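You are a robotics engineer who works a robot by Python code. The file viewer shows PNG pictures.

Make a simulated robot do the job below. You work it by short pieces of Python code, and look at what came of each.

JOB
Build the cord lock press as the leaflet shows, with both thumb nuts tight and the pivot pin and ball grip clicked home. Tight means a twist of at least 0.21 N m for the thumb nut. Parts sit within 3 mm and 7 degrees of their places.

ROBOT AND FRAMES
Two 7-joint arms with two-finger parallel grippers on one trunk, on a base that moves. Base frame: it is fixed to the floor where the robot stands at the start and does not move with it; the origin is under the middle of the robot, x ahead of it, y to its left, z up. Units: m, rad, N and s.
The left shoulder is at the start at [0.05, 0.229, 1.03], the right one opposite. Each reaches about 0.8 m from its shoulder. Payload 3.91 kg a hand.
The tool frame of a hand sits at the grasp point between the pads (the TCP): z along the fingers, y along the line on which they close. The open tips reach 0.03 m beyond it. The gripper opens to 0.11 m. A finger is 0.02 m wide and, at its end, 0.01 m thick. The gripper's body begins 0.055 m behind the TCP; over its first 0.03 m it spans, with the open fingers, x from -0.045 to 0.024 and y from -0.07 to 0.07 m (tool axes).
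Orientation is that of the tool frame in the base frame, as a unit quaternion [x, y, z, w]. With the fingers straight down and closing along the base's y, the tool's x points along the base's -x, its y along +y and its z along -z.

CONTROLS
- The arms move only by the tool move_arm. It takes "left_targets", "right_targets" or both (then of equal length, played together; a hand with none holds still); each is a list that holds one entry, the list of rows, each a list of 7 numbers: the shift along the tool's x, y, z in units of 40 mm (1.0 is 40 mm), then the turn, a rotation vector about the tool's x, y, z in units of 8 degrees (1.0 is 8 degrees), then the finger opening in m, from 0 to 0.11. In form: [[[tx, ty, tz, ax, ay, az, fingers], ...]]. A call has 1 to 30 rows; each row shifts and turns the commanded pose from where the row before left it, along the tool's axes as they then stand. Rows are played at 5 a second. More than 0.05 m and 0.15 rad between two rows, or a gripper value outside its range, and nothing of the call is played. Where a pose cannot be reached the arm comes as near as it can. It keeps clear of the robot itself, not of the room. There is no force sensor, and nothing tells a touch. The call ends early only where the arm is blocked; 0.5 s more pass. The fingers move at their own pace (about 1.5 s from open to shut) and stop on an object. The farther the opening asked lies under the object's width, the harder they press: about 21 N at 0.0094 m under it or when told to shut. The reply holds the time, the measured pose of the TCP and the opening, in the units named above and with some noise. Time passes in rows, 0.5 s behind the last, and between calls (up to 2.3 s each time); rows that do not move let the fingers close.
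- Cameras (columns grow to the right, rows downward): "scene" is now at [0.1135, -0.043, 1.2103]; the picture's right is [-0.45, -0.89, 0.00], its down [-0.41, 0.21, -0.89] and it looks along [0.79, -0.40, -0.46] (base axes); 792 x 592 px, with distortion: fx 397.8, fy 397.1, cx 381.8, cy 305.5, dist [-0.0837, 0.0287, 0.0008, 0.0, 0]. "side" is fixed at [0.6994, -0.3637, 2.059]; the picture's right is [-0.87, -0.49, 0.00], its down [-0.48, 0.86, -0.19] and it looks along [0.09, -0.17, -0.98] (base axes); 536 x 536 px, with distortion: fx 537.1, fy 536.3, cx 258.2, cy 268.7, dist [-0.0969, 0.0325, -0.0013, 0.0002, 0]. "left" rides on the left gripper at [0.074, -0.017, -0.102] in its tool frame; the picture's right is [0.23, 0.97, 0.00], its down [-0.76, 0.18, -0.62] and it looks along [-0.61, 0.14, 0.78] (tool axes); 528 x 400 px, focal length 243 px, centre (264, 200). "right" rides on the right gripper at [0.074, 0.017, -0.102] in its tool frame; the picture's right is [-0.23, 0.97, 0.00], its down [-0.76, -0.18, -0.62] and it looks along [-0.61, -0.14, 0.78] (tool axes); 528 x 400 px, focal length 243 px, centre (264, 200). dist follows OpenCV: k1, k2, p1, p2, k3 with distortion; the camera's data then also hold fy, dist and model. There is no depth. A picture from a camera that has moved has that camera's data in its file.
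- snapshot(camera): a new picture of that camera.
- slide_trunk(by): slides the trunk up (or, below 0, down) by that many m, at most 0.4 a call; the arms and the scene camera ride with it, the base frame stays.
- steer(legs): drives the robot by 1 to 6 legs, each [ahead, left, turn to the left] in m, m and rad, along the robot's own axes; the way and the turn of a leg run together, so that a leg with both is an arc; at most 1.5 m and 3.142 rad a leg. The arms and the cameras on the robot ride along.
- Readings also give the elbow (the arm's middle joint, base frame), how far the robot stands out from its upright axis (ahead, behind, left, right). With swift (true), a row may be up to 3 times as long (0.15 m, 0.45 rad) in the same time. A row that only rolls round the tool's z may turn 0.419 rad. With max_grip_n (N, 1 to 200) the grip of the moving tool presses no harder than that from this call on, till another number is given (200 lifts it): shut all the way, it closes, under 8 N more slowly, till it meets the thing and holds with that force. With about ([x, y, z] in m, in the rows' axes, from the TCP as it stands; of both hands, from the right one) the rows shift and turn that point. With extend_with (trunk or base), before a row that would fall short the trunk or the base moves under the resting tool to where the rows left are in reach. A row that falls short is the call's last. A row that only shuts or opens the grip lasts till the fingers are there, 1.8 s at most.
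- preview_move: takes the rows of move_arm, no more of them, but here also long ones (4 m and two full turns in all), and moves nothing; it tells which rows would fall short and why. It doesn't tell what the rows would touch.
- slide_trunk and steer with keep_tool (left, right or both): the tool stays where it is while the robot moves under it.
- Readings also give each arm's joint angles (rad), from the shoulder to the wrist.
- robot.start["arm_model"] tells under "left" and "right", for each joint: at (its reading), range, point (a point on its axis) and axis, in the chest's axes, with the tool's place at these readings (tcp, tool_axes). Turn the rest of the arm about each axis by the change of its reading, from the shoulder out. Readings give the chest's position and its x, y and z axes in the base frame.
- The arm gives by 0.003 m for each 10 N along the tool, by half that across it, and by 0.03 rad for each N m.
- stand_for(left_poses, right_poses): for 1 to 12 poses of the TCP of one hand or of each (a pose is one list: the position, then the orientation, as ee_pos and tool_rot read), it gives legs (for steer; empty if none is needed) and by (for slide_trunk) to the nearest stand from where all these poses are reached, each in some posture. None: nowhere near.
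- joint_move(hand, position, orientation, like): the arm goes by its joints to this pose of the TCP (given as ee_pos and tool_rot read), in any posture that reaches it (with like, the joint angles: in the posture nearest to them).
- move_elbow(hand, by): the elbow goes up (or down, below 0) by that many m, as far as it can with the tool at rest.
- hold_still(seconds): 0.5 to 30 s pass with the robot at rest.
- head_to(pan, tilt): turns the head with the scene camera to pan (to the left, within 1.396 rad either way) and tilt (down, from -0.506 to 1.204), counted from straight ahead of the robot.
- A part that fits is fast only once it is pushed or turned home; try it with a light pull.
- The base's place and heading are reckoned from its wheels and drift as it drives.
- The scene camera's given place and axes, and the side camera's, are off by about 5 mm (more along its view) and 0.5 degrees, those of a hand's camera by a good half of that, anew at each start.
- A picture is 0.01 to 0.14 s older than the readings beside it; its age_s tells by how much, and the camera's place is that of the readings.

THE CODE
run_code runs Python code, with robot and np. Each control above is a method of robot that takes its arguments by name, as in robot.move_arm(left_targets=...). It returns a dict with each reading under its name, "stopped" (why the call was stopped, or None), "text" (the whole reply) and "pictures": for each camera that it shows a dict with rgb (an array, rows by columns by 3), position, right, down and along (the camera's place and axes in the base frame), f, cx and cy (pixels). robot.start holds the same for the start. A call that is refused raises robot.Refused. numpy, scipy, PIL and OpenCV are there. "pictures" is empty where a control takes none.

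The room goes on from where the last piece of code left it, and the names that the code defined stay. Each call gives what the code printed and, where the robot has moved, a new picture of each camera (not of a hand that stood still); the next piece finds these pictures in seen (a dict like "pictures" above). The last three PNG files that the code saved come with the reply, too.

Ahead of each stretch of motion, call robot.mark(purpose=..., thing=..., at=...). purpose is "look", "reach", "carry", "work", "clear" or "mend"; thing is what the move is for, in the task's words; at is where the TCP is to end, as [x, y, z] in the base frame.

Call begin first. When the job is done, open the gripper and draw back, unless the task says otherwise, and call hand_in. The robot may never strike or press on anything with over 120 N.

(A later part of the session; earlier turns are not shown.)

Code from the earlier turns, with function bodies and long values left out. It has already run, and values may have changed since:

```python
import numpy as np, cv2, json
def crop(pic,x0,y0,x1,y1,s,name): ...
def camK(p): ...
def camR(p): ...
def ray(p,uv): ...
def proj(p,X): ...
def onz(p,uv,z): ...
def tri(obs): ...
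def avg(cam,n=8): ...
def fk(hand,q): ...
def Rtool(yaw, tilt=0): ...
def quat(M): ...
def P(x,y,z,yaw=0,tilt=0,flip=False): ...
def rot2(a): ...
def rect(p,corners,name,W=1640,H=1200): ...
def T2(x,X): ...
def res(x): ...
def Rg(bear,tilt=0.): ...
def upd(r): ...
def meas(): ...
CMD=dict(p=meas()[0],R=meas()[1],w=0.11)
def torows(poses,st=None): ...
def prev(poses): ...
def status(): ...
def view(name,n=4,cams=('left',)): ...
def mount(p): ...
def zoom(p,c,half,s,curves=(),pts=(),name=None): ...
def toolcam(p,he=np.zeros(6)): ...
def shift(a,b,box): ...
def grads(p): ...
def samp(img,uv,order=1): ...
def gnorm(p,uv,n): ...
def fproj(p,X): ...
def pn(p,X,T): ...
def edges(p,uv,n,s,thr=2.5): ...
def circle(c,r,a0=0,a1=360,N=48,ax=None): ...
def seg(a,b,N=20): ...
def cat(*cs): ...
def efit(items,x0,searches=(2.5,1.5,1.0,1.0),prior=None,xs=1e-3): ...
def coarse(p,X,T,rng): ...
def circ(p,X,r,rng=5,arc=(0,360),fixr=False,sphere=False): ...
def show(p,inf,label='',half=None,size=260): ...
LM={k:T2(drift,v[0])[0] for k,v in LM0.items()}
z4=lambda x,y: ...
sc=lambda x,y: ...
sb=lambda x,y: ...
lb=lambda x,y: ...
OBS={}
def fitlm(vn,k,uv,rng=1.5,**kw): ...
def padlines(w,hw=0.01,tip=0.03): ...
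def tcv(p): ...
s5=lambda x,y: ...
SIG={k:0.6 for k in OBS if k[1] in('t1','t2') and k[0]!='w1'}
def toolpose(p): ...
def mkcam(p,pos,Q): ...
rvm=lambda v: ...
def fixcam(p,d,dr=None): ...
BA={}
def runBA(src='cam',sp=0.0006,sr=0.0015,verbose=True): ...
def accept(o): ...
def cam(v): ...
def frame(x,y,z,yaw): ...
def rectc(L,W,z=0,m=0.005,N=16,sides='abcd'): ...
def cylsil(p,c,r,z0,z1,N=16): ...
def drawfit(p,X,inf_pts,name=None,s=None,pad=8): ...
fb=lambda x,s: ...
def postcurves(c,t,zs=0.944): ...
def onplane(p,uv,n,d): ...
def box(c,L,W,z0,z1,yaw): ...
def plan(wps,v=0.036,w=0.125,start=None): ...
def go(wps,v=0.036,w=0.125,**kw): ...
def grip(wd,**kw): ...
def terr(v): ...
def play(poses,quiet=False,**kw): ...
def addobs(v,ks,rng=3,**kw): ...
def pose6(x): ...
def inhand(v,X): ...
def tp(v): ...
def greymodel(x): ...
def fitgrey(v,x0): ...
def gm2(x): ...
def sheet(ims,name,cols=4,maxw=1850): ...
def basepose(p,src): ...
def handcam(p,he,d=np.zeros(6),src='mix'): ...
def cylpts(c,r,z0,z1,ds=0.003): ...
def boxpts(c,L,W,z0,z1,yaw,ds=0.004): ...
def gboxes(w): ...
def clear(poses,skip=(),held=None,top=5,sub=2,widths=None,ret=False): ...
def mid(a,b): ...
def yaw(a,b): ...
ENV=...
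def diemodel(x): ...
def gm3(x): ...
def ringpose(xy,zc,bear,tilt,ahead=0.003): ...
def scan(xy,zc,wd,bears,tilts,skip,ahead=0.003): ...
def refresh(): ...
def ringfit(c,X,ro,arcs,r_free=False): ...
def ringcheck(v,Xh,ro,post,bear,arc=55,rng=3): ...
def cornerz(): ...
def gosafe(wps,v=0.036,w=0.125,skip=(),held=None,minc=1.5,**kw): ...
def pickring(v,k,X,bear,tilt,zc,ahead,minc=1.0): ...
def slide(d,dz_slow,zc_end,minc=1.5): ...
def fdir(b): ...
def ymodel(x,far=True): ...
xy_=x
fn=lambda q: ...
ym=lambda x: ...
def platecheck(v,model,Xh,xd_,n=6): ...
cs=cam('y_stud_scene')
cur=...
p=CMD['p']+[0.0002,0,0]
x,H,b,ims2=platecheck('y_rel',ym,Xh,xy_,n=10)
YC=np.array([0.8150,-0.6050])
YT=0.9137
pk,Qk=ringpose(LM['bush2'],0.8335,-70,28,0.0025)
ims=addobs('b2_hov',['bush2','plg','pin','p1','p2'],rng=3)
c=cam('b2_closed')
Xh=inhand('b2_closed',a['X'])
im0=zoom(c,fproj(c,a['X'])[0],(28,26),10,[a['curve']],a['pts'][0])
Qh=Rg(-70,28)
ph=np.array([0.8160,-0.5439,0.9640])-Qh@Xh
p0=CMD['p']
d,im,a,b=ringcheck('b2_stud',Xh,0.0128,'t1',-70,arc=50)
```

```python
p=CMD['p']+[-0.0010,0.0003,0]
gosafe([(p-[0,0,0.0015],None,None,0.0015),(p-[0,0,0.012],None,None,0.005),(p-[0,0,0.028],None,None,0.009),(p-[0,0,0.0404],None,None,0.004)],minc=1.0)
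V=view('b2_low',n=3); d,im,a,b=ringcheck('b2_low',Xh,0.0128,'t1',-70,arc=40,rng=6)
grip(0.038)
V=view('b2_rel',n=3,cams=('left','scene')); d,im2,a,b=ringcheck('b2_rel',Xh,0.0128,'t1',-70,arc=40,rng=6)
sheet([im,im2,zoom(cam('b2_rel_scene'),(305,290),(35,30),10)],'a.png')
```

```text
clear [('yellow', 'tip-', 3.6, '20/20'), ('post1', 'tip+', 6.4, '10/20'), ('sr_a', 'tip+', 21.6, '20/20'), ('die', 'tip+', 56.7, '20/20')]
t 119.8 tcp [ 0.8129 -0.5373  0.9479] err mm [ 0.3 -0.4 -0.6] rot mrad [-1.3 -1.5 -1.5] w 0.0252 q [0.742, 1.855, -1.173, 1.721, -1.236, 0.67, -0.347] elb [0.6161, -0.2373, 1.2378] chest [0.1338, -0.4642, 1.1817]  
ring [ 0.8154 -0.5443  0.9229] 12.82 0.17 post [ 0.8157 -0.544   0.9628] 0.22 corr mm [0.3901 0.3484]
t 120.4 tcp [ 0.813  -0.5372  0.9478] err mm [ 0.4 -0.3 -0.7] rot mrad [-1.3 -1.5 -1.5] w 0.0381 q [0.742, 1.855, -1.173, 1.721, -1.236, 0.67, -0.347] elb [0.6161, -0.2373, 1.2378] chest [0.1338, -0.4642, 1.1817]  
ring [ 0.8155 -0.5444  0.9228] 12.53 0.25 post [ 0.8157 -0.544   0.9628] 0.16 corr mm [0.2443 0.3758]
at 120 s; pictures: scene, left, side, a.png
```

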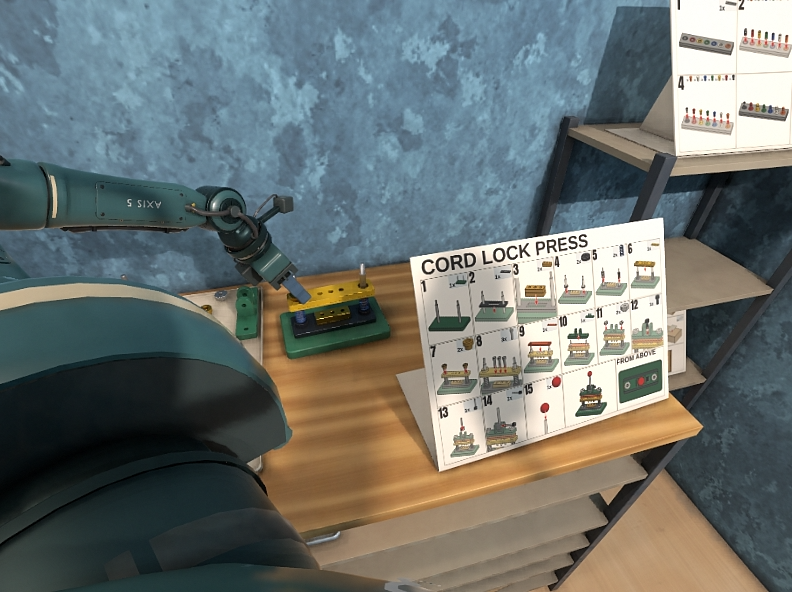

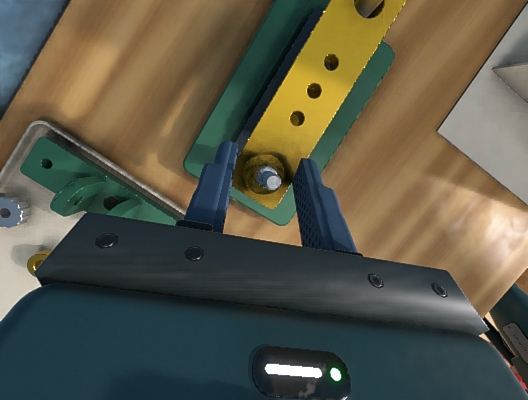

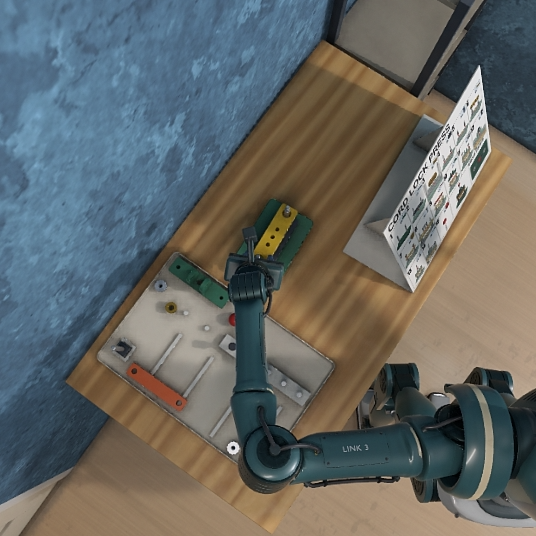

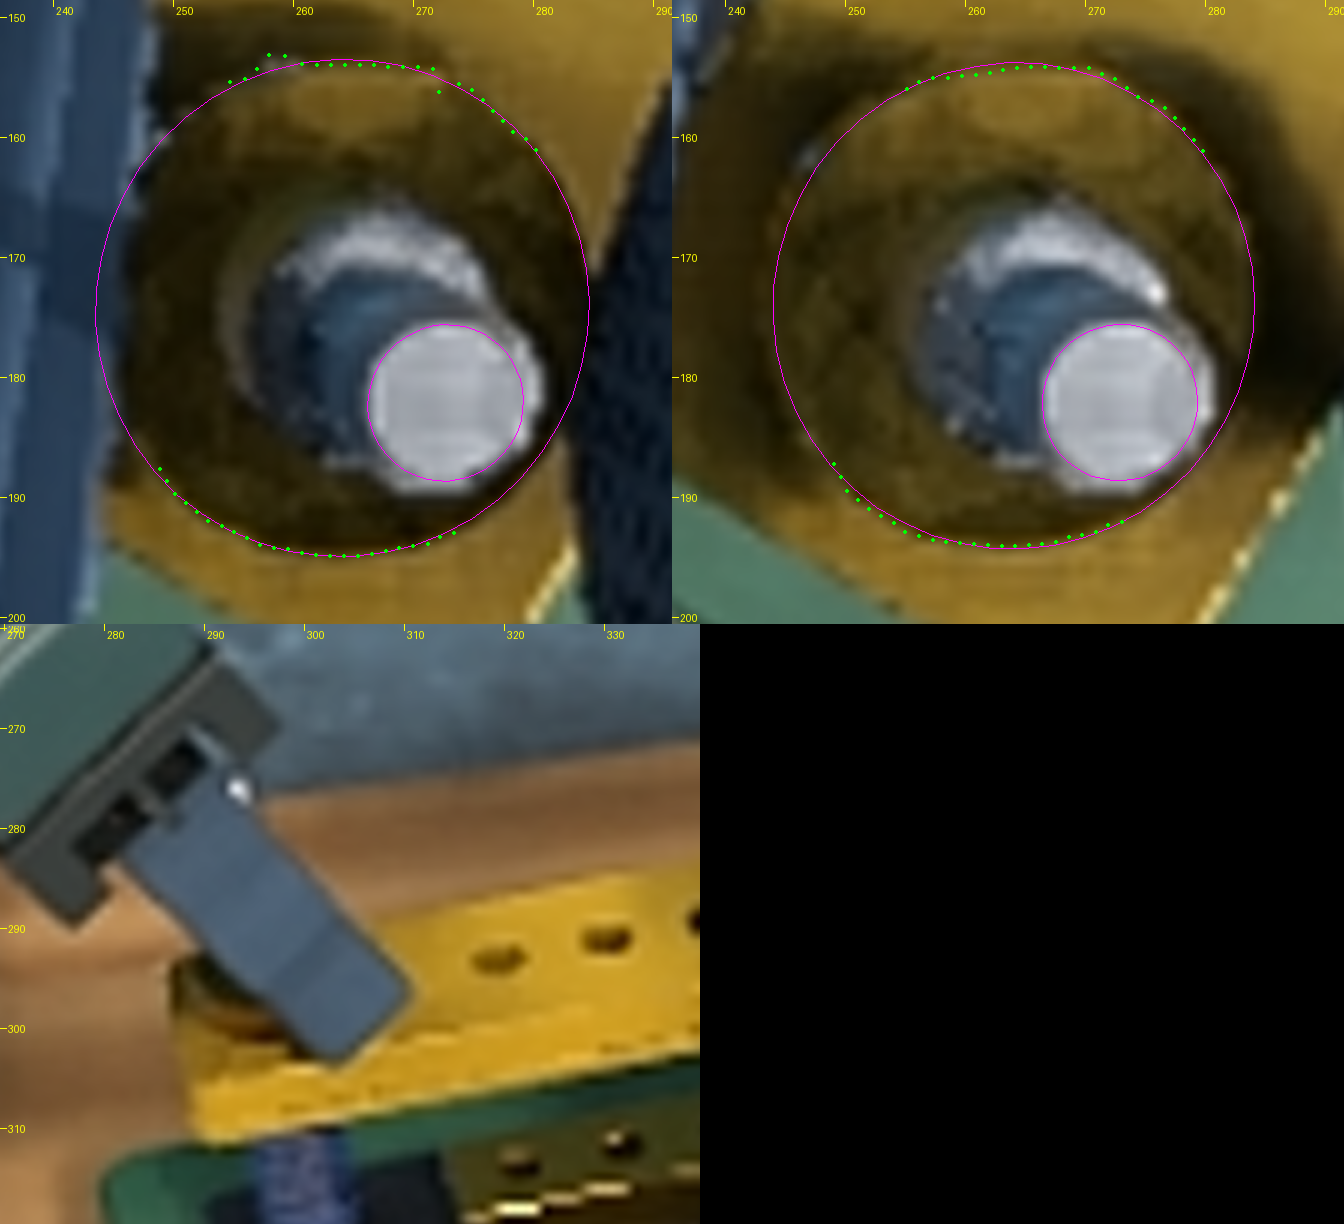

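```python
ENV['bu_a']=cylpts(LM['t1'],.013,YT,.9215)
pk,Qk=ringpose(LM['bush1'],0.8338,5,28,0.0025)
p0=CMD['p']
robot.mark(purpose='reach',thing='second brass bush',at=pk.tolist())
gosafe([(p0-fdir(-70)*0.026+[0,0,0.022],None,None,0.018),([0.86,-0.43,0.975],Rg(-32,28),0.042),(pk+[-0.008,-0.006,0.075],Qk),(pk+[0,0,0.045],Qk)])
V=view('b1_hov',cams=('left','scene')); c=cam('b1_hov')
a=ringfit(c,LM['bush1'],0.013,[(0,360)],True); print(a['X'],a['r'],a['med'],LM['bush1'])
sheet([zoom(c,(264,135),(220,135),2.5,[a['curve']]),zoom(cam('b1_hov_scene'),(328,295),(55,45),6.5)],'a.png')
```

```text
clear [('bu_a', 'tip-', 5.5, '1/30'), ('yellow', 'tip+', 6.3, '1/30'), ('post1', 'tip-', 11.6, '4/30'), ('sr_a', 'tip-', 25.9, '1/30')]
t 123.8 tcp [ 0.9292 -0.3619  0.908 ] err mm [-0.1 -1.  -2. ] rot mrad [-2.4  1.5 -3.4] w 0.0423 q [0.33, 1.874, -1.121, 1.405, -1.59, 0.565, 1.037] elb [0.6235, -0.2579, 1.2537] chest [0.1344, -0.4645, 1.1795]  
[ 0.938  -0.36    0.8405] 0.012812456742441984 0.15416014638111586 [ 0.937  -0.3603  0.8405]
at 124 s; pictures: scene, left, side, a.png
```

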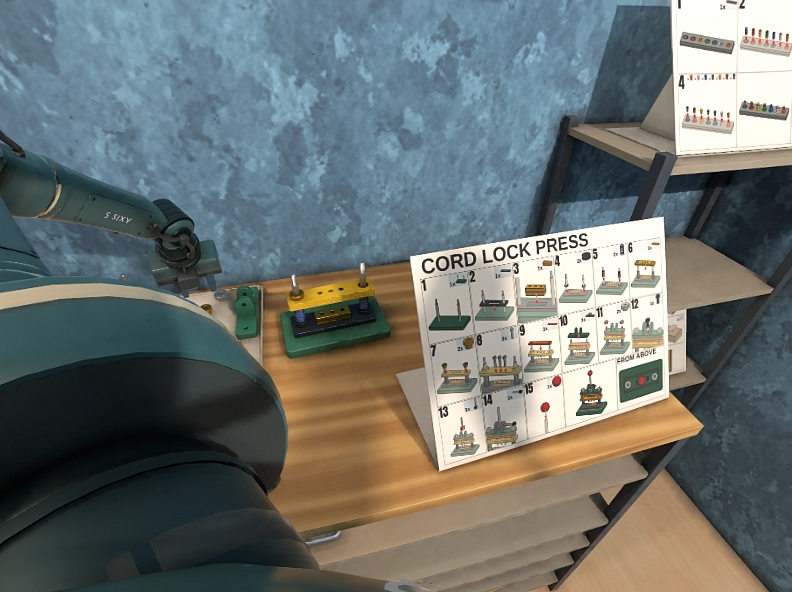

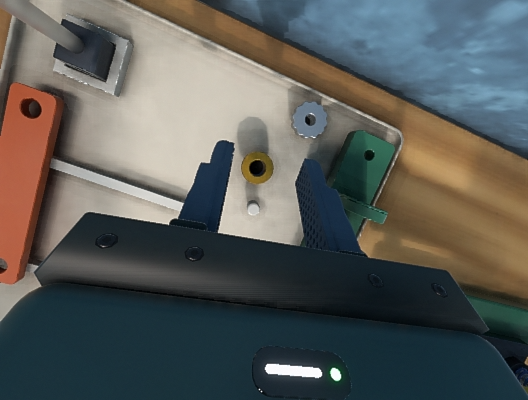

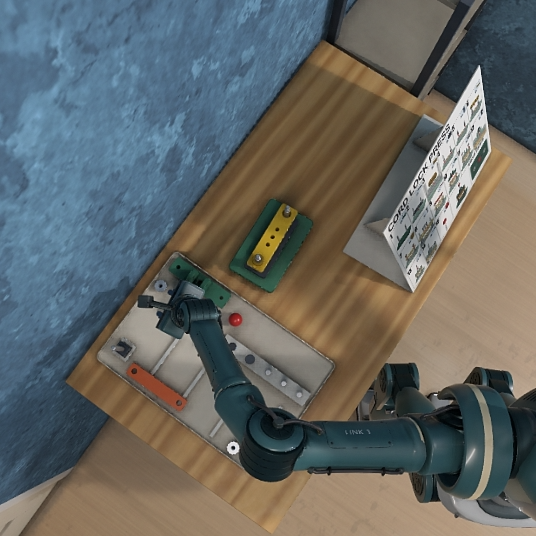

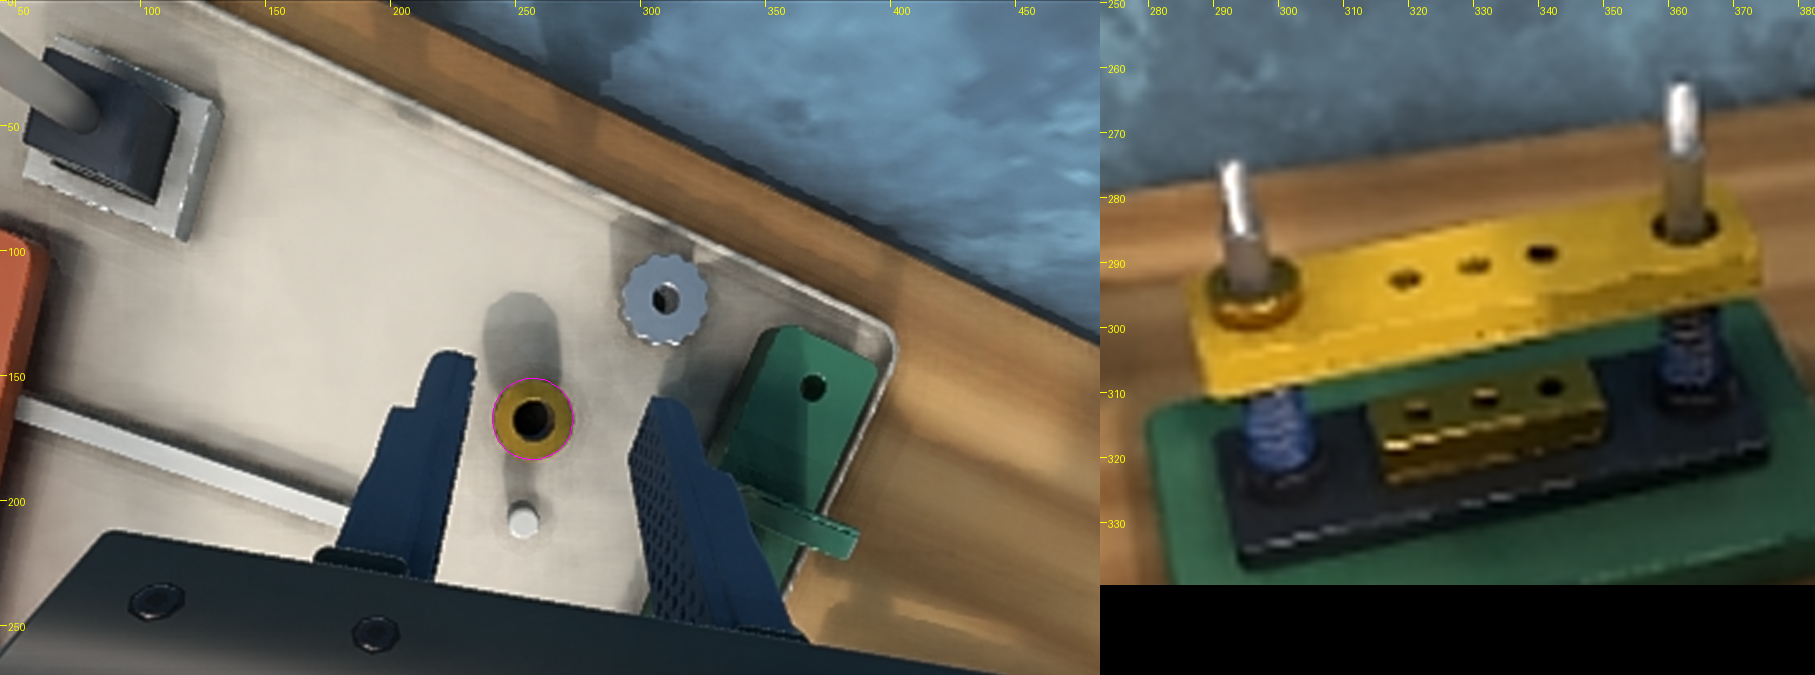

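```python
ims=addobs('b1_hov',['b1','nutF','o1'],rng=3)
pickring('b1_hov','bush1',a['X'],5,28,0.8345,0.0025)
V=view('b1_closed',n=3); c=cam('b1_closed')
a=ringfit(c,a['X'],0.0128,[(5-50,5+50),(185-50,185+50)]); Xh=inhand('b1_closed',a['X']); print(Xh,a['r'],a['med'])
im0=zoom(c,fproj(c,a['X'])[0],(28,26),10,[a['curve']],a['pts'][0]); Xh[1]=0
Qh=Rg(-55,28); ph=np.array([0.8152,-0.6676,0.9648])-Qh@Xh
robot.mark(purpose='carry',thing='second brass bush',at=(ph-[0,0,0.042]).tolist())
p0=CMD['p']
gosafe([(p0+[0,0,0.055],None,None,0.022),([0.875,-0.52,1.02],Rg(-28,28)),(ph+[0,0,0.028],Qh),(ph,None,None,0.009)],minc=1.0)
V=view('b1_stud',n=6); d,im,a,b=ringcheck('b1_stud',Xh,0.0128,'t2',-55,arc=50); sheet([im0,im],'a.png')
```

```text
b1_hov b1 r 4.35 d mm [0.69 0.43] med 0.15
b1_hov nutF r 4.28 d mm [0.72 0.12] med 0.12
b1_hov o1 r 6.69 d mm [ 0.59 -0.83] med 0.14
clear [('bush1', 'tip+', 6.5, '7/10'), ('floor', 'tip+', 13.1, '10/10'), ('nutF', 'tip+', 16.6, '10/10'), ('bracket', 'rail', 18.6, '10/10')]
t 125.1 tcp [ 0.9309 -0.3597  0.8677] err mm [0.5 0.1 1.4] rot mrad [-2.3 -2.8 -3.3] w 0.0423 q [0.297, 1.773, -1.138, 1.332, -1.658, 0.51, 1.086] elb [0.6342, -0.2665, 1.2258] chest [0.1343, -0.4645, 1.1795]  
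t 125.9 tcp [ 0.9308 -0.3596  0.8678] err mm [0.4 0.2 1.5] rot mrad [-2.3 -2.8 -3.3] w 0.0248 q [0.297, 1.775, -1.138, 1.333, -1.658, 0.51, 1.086] elb [0.6342, -0.2665, 1.2258] chest [0.1343, -0.4646, 1.1795]  
[-0.0065 -0.0001  0.0265] 0.012861802833490832 0.31260834872604865
clear [('post2', 'tip-', 7.7, '34/34'), ('floor', 'tip+', 17.5, '1/34'), ('nutF', 'tip+', 20.8, '1/34'), ('bracket', 'rail', 22.9, '1/34')]
t 129.6 tcp [ 0.8117 -0.6635  0.9915] err mm [ 0.3 -1.4  0.3] rot mrad [2.7 2.3 0.3] w 0.0248 q [0.442, 1.382, -0.351, 1.665, -1.887, 1.22, 0.328] elb [0.6536, -0.3131, 1.1288] chest [0.1343, -0.4646, 1.179]  
ring [ 0.8148 -0.6684  0.9645] 12.69 0.2 post [ 0.8151 -0.667   0.9629] 0.35 corr mm [0.2737 1.4143]
at 130 s; pictures: scene, left, side, a.png
```

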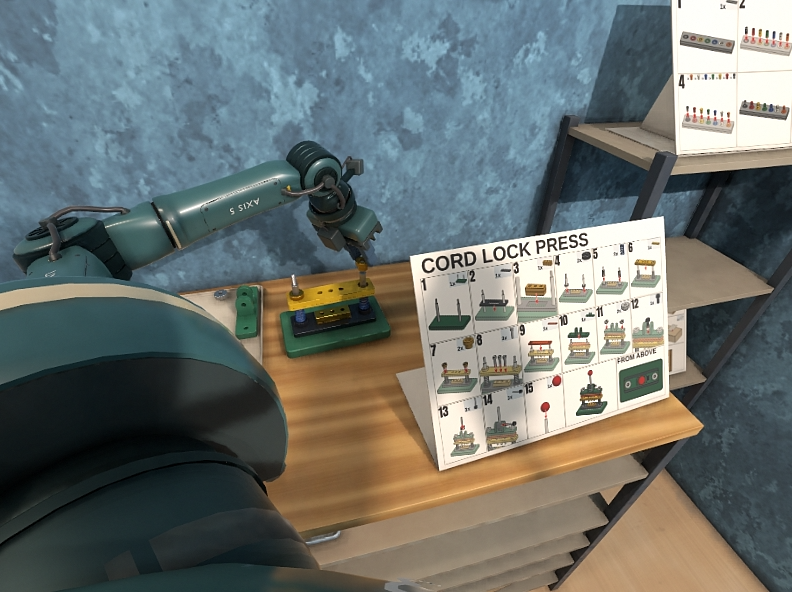

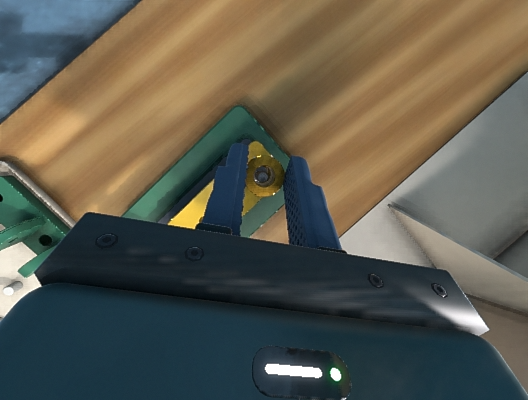

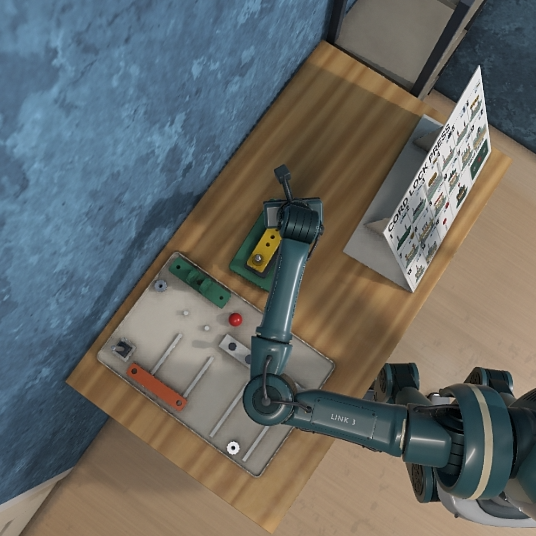

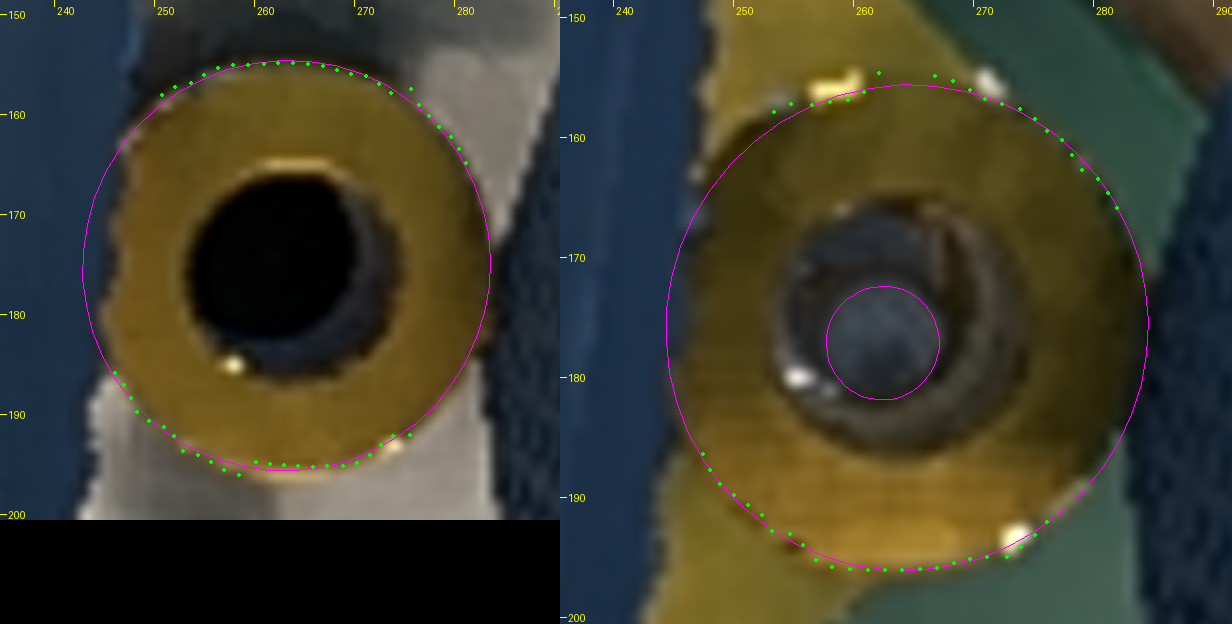

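```python
p=CMD['p']+[0.0001,0.0012,0]
gosafe([(p-[0,0,0.0015],None,None,0.0015),(p-[0,0,0.012],None,None,0.005),(p-[0,0,0.029],None,None,0.009),(p-[0,0,0.042],None,None,0.004)],minc=1.0)
V=view('b1_low',n=3); d,im,a,b=ringcheck('b1_low',Xh,0.0128,'t2',-55,arc=40,rng=6)
grip(0.038)
V=view('b1_rel',n=3); d,im2,a,b=ringcheck('b1_rel',Xh,0.0128,'t2',-55,arc=40,rng=6)
ENV['bu_b']=cylpts(LM['t2'],.013,YT,.9215)
accept(runBA('mix',sp=0.0007,sr=0.002,verbose=False)); refresh()
for k in ['p1','p2','p3']: print(k,LM[k])
p0=CMD['p']; pk=np.array([LM['p1'][0],LM['p1'][1],LM['p1'][2]+0.0215])
robot.mark(purpose='reach',thing='punch',at=pk.tolist())
gosafe([(p0-fdir(-55)*0.022+[0,0,0.025],None,None,0.018),([0.755,-0.60,1.0],Rg(-65,18),0.026),([0.69,-0.43,0.975],Rg(-85,3)),(pk+[0,0,0.03],Rg(-90))])
V=view('p1_hov',cams=('left','scene')); c=cam('p1_hov')
sheet([im,im2,zoom(cam('p1_hov_scene'),(328,295),(55,45),5.5),zoom(c,(264,150),(150,100),5)],'a.png')
```

```text
clear [('yellow', 'tip+', 4.4, '22/22'), ('post2', 'tip+', 6.4, '11/22'), ('sr_b', 'tip+', 22.3, '22/22'), ('post1', 'box', 43.4, '22/22')]
t 132.1 tcp [ 0.8112 -0.6627  0.948 ] err mm [-0.3 -1.8 -1.2] rot mrad [2.7 2.3 0.3] w 0.0248 q [0.358, 1.367, -0.382, 1.649, -1.92, 1.108, 0.342] elb [0.6518, -0.3122, 1.1215] chest [0.1343, -0.4646, 1.179]  
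ring [ 0.8145 -0.6676  0.9216] 12.94 0.25 post [ 0.8154 -0.6676  0.9629] 0.18 corr mm [0.836  0.0837]
t 132.7 tcp [ 0.8126 -0.6625  0.9501] err mm [ 1.1 -1.6  0.9] rot mrad [ 5.1  0.5 -3.6] w 0.038 q [0.36, 1.368, -0.38, 1.646, -1.913, 1.11, 0.328] elb [0.6518, -0.3122, 1.1215] chest [0.1343, -0.4646, 1.179]  
ring [ 0.8157 -0.6672  0.9227] 12.98 0.15 post [ 0.8155 -0.6676  0.9629] 0.09 corr mm [-0.2668 -0.4479]
p1 [ 0.6731 -0.3482  0.8622]
p2 [ 0.6315 -0.3445  0.8622]
p3 [ 0.59   -0.3416  0.8622]
clear [('bu_b', 'tip+', 5.4, '1/28'), ('yellow', 'tip-', 6.8, '1/28'), ('post2', 'tip-', 8.9, '5/28'), ('p1', 'tip-', 22.5, '28/28')]
t 135.9 tcp [ 0.6747 -0.3479  0.9142] err mm [1.6 0.3 0.5] rot mrad [ 1.4 -4.2 -2.8] w 0.0259 q [0.527, 2.267, -1.445, 2.145, -1.337, 0.642, -0.658] elb [0.5451, -0.2166, 1.3403] chest [0.1344, -0.4644, 1.1802]
at 136 s; pictures: scene, left, side, a.png
```

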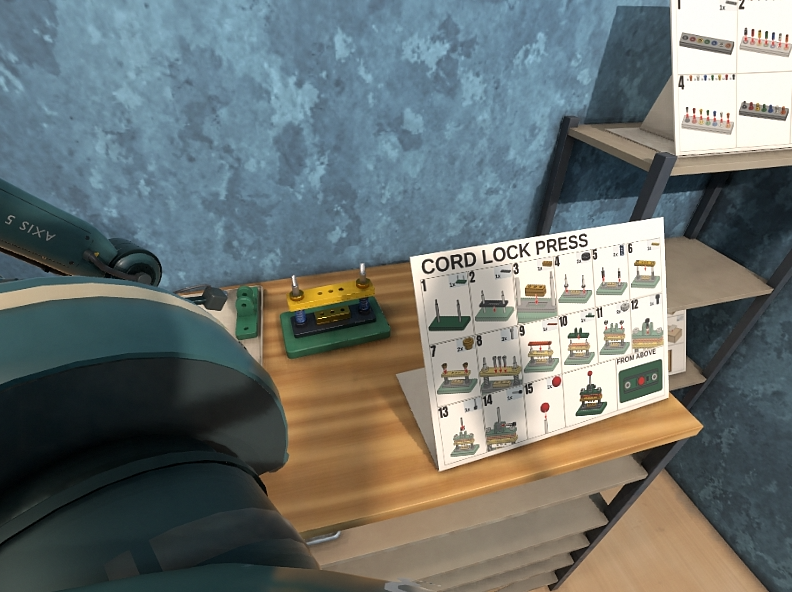

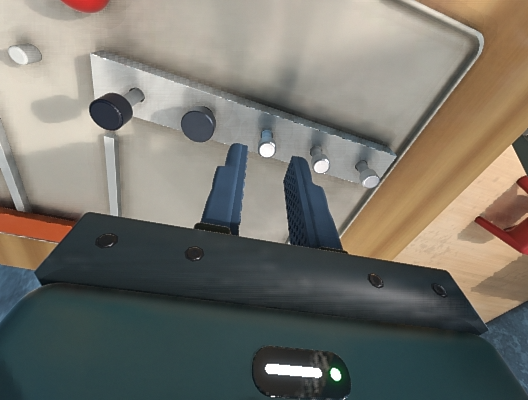

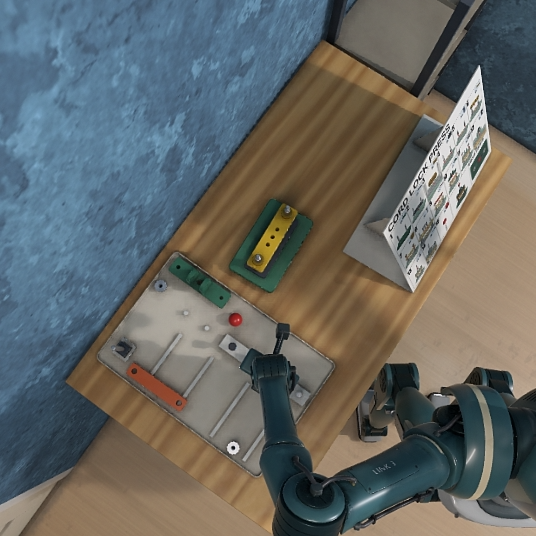

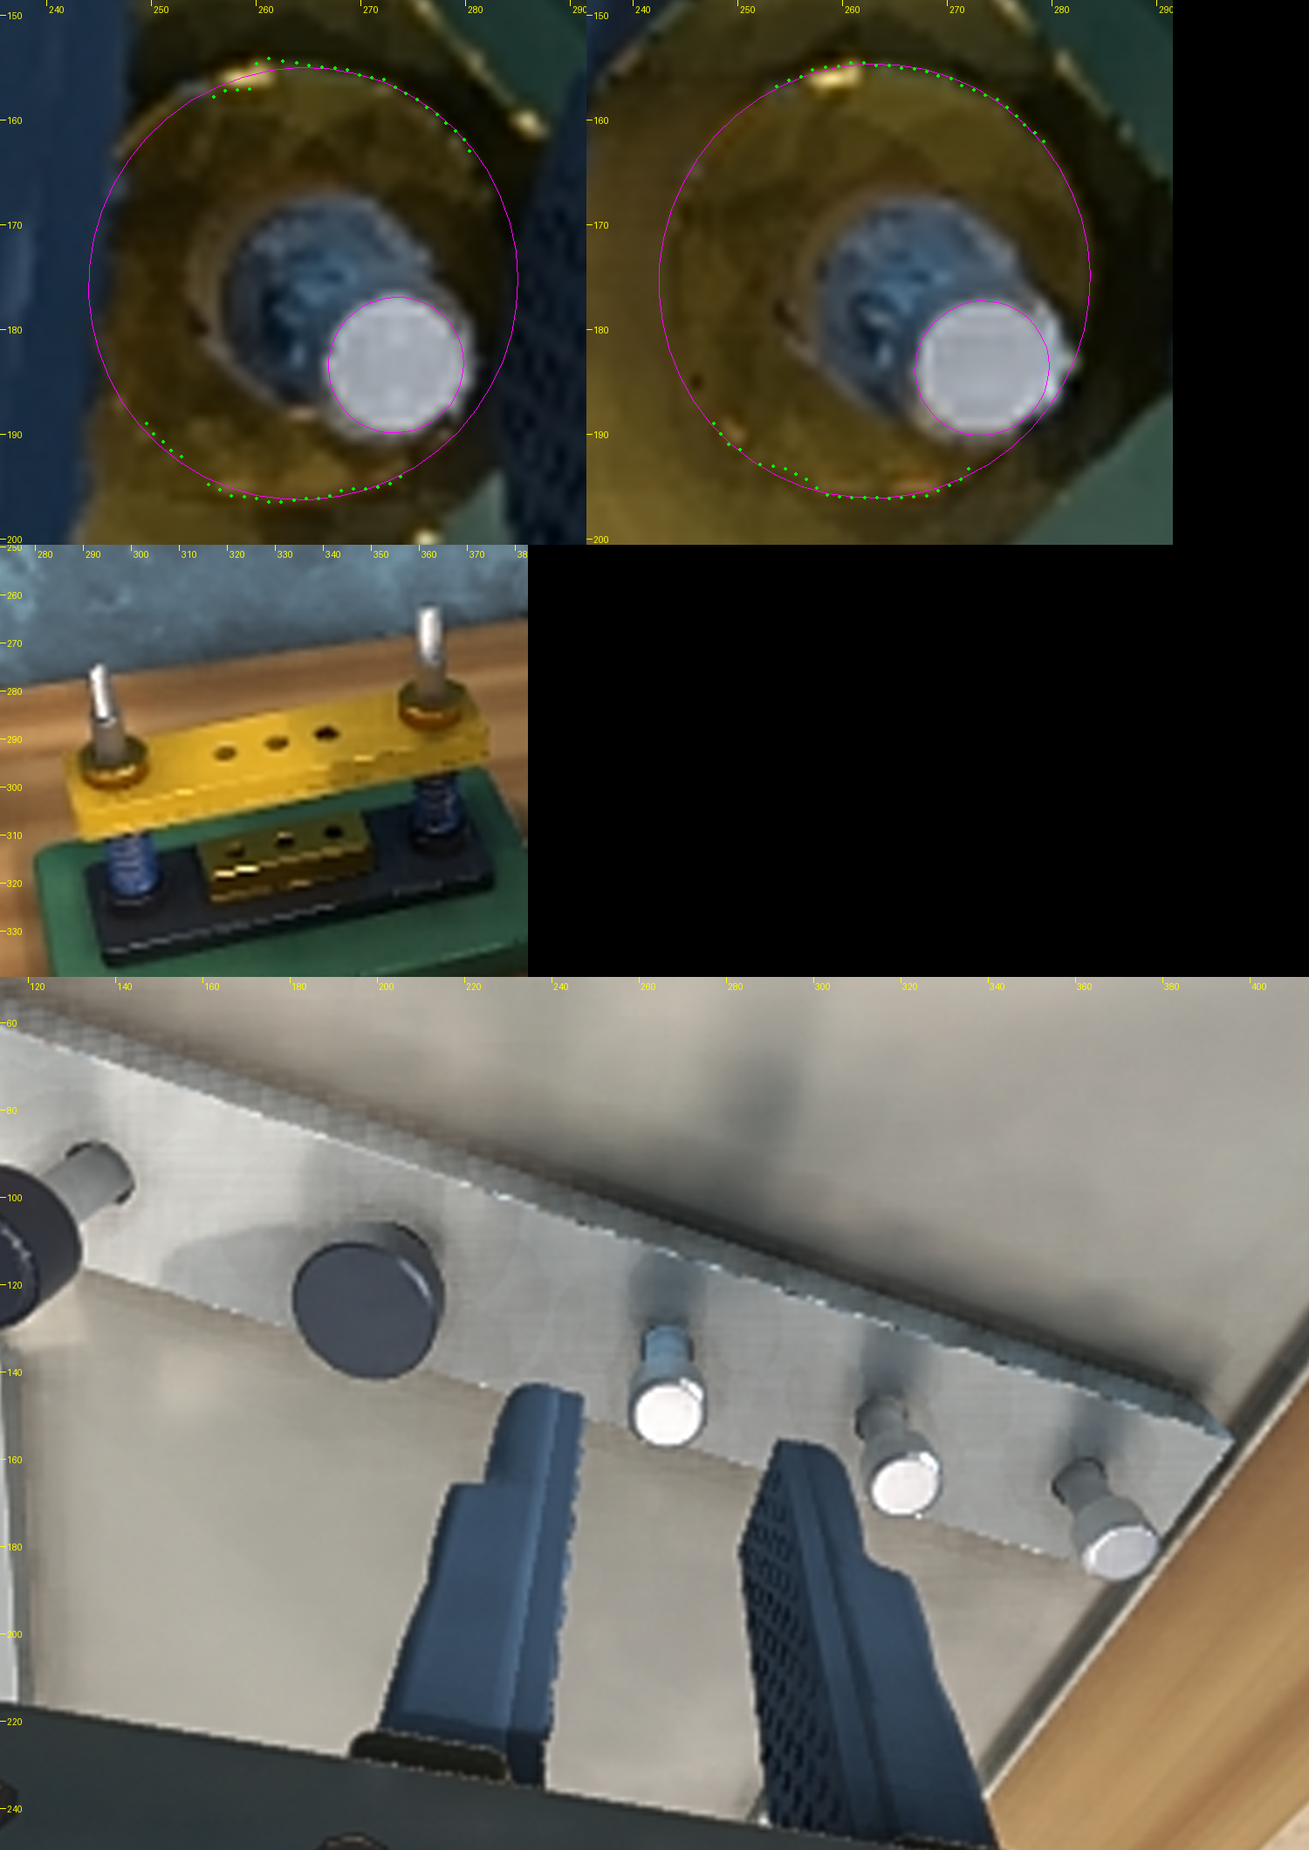

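```python
ims=addobs('p1_hov',['p1','p2','p3','plg'],rng=3)
for k in ['p1','p2','p3','plg']: SIG[('p1_hov',k)]=0.35
accept(runBA('mix',sp=0.0007,sr=0.002,verbose=False)); refresh()
for k in ['p1','p2','p3','plg','pin']: print(k,LM[k],np.round(BA['sd']['lm'][k]*1e3,1))
ims=[]
for v,k,h in [('p1_hov','p1',22),('p1_hov','p3',22),('d_hov','p3',22),('y_hov','p1',22),('y_hov','p3',22),('b2_hov','p3',22),('S0','p3',12),('S0','p2',12)]:
    c=cam(v); X=LM[k]
    cur=[fproj(c,circle([X[0],X[1],z],r_,0,367.5,49)[0]) for z,r_ in [(X[2],0.005),(X[2]-0.010,0.006),(0.835,0.004)]]
    ims.append(zoom(c,fproj(c,X-[0,0,0.012])[0],h,220/h,cur))
sheet(ims,'a.png',4)
```

```text
p1_hov p1 r 5.18 d mm [0.42 1.88] med 0.08
p1_hov p2 r 5.23 d mm [0.43 1.7 ] med 0.08
p1_hov p3 r 5.74 d mm [0.42 2.46] med 0.17
p1_hov plg r 10.86 d mm [-0.51  0.82] med 0.09
p1 [ 0.6734 -0.3478  0.8624] [0.4 0.3 0.6]
p2 [ 0.6318 -0.3442  0.8625] [0.4 0.4 0.6]
p3 [ 0.5903 -0.341   0.8625] [0.6 0.5 0.6]
plg [ 0.7222 -0.3521  0.8596] [0.3 0.3 0.7]
pin [ 0.7687 -0.3559  0.8797] [0.3 0.3 0.7]
at 136 s; pictures: a.png
```

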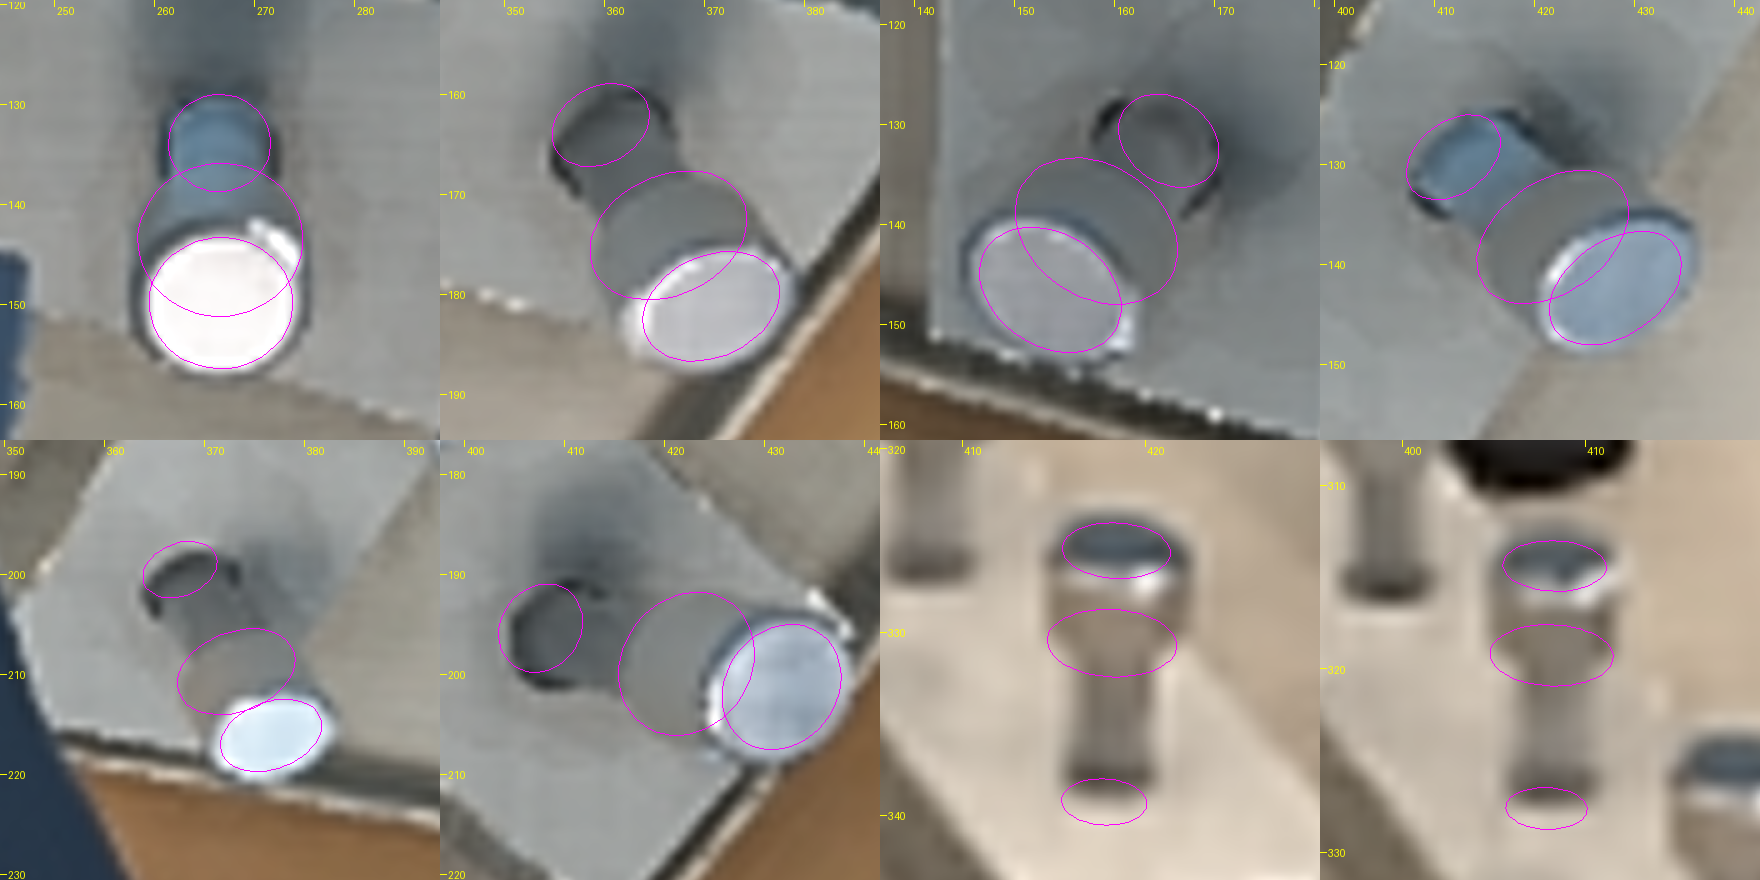

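```python
PH=([-.0065,-.0065,.021],[.0065,.0065,.064])
def pickpunch(v,k,ytarget,bear=-90):
    c=cam(v); X=circ(c,LM[k],0.0052,rng=2)['X']; off=tp(v)[0]-CMD['p']; print(X,off)
    tgt=X+[0,0,0.022]-off*[1,1,0.7]
    gosafe([(tgt+[0,0,0.012],),(tgt,None,None,0.007)],v=0.015)
    grip(0.0); del ENV[k]
    V=view(k+'_closed',n=3); c=cam(k+'_closed'); i=circ(c,X,0.0052,rng=3); Xh=inhand(k+'_closed',i['X']); print('in hand',Xh,i['r'])
    Qh=Rg(bear); Xh[1]=0
    ph=np.array([YC[0],ytarget,YT+0.006+0.040])-Qh@Xh
    robot.mark(purpose='carry',thing='punch',at=(ph-[0,0,0.036]).tolist())
    p0=CMD['p']
    gosafe([(p0+[0,0,0.028],None,None,0.012),([0.735,-0.50,1.0],),(ph+[-0.012,0.002,0.016],Qh),(ph,None,None,0.010)],held=PH,skip=[('rack','held')])
    return Xh
Xh=pickpunch('p1_hov','p1',YC[1]+0.0198)
V=view('p1_over',n=6,cams=('left','scene')); c=cam('p1_over'); cs=cam('p1_over_scene')
sheet([zoom(c,(268,140),(50,60),8),zoom(cs,(322,280),(25,25),16)],'a.png')
```

```text
[ 0.6734 -0.3478  0.8624] [ 0.001  -0.0009  0.0003]
clear [('p1', 'tip-', 5.6, '6/10'), ('p2', 'tip+', 11.1, '6/10'), ('plg', 'tip-', 15.8, '7/10'), ('rack', 'tip+', 16.2, '10/10')]
t 137.2 tcp [ 0.6736 -0.3485  0.8838] err mm [ 1.1 -1.6 -0.4] rot mrad [ 1.4 -4.2 -2.8] w 0.0259 q [0.485, 2.183, -1.48, 2.115, -1.422, 0.565, -0.581] elb [0.5668, -0.2221, 1.3236] chest [0.1344, -0.4644, 1.1802]  
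t 138.0 tcp [ 0.6744 -0.347   0.8842] err mm [ 1.9 -0.1 -0. ] rot mrad [ 1.4 -4.2 -2.8] w 0.0116 q [0.487, 2.185, -1.484, 2.114, -1.419, 0.565, -0.586] elb [0.5668, -0.2221, 1.3236] chest [0.1344, -0.4644, 1.1802]  
in hand [0.0001 0.0003 0.021 ] 0.0051629545418809455
clear [('yellow', 'held', 3.0, '30/30'), ('post1', 'tip-', 17.0, '22/30'), ('rack', 'tip+', 18.1, '1/30'), ('p2', 'tip+', 18.3, '1/30')]
t 141.7 tcp [ 0.8157 -0.5861  0.9809] err mm [ 0.7 -1.   0.2] rot mrad [ 0.   0.  -2.8] w 0.0116 q [0.578, 1.265, -0.321, 1.424, -1.873, 1.801, -0.508] elb [0.6557, -0.3381, 1.1078] chest [0.1344, -0.4643, 1.1802]
at 142 s; pictures: scene, left, side, a.png
```

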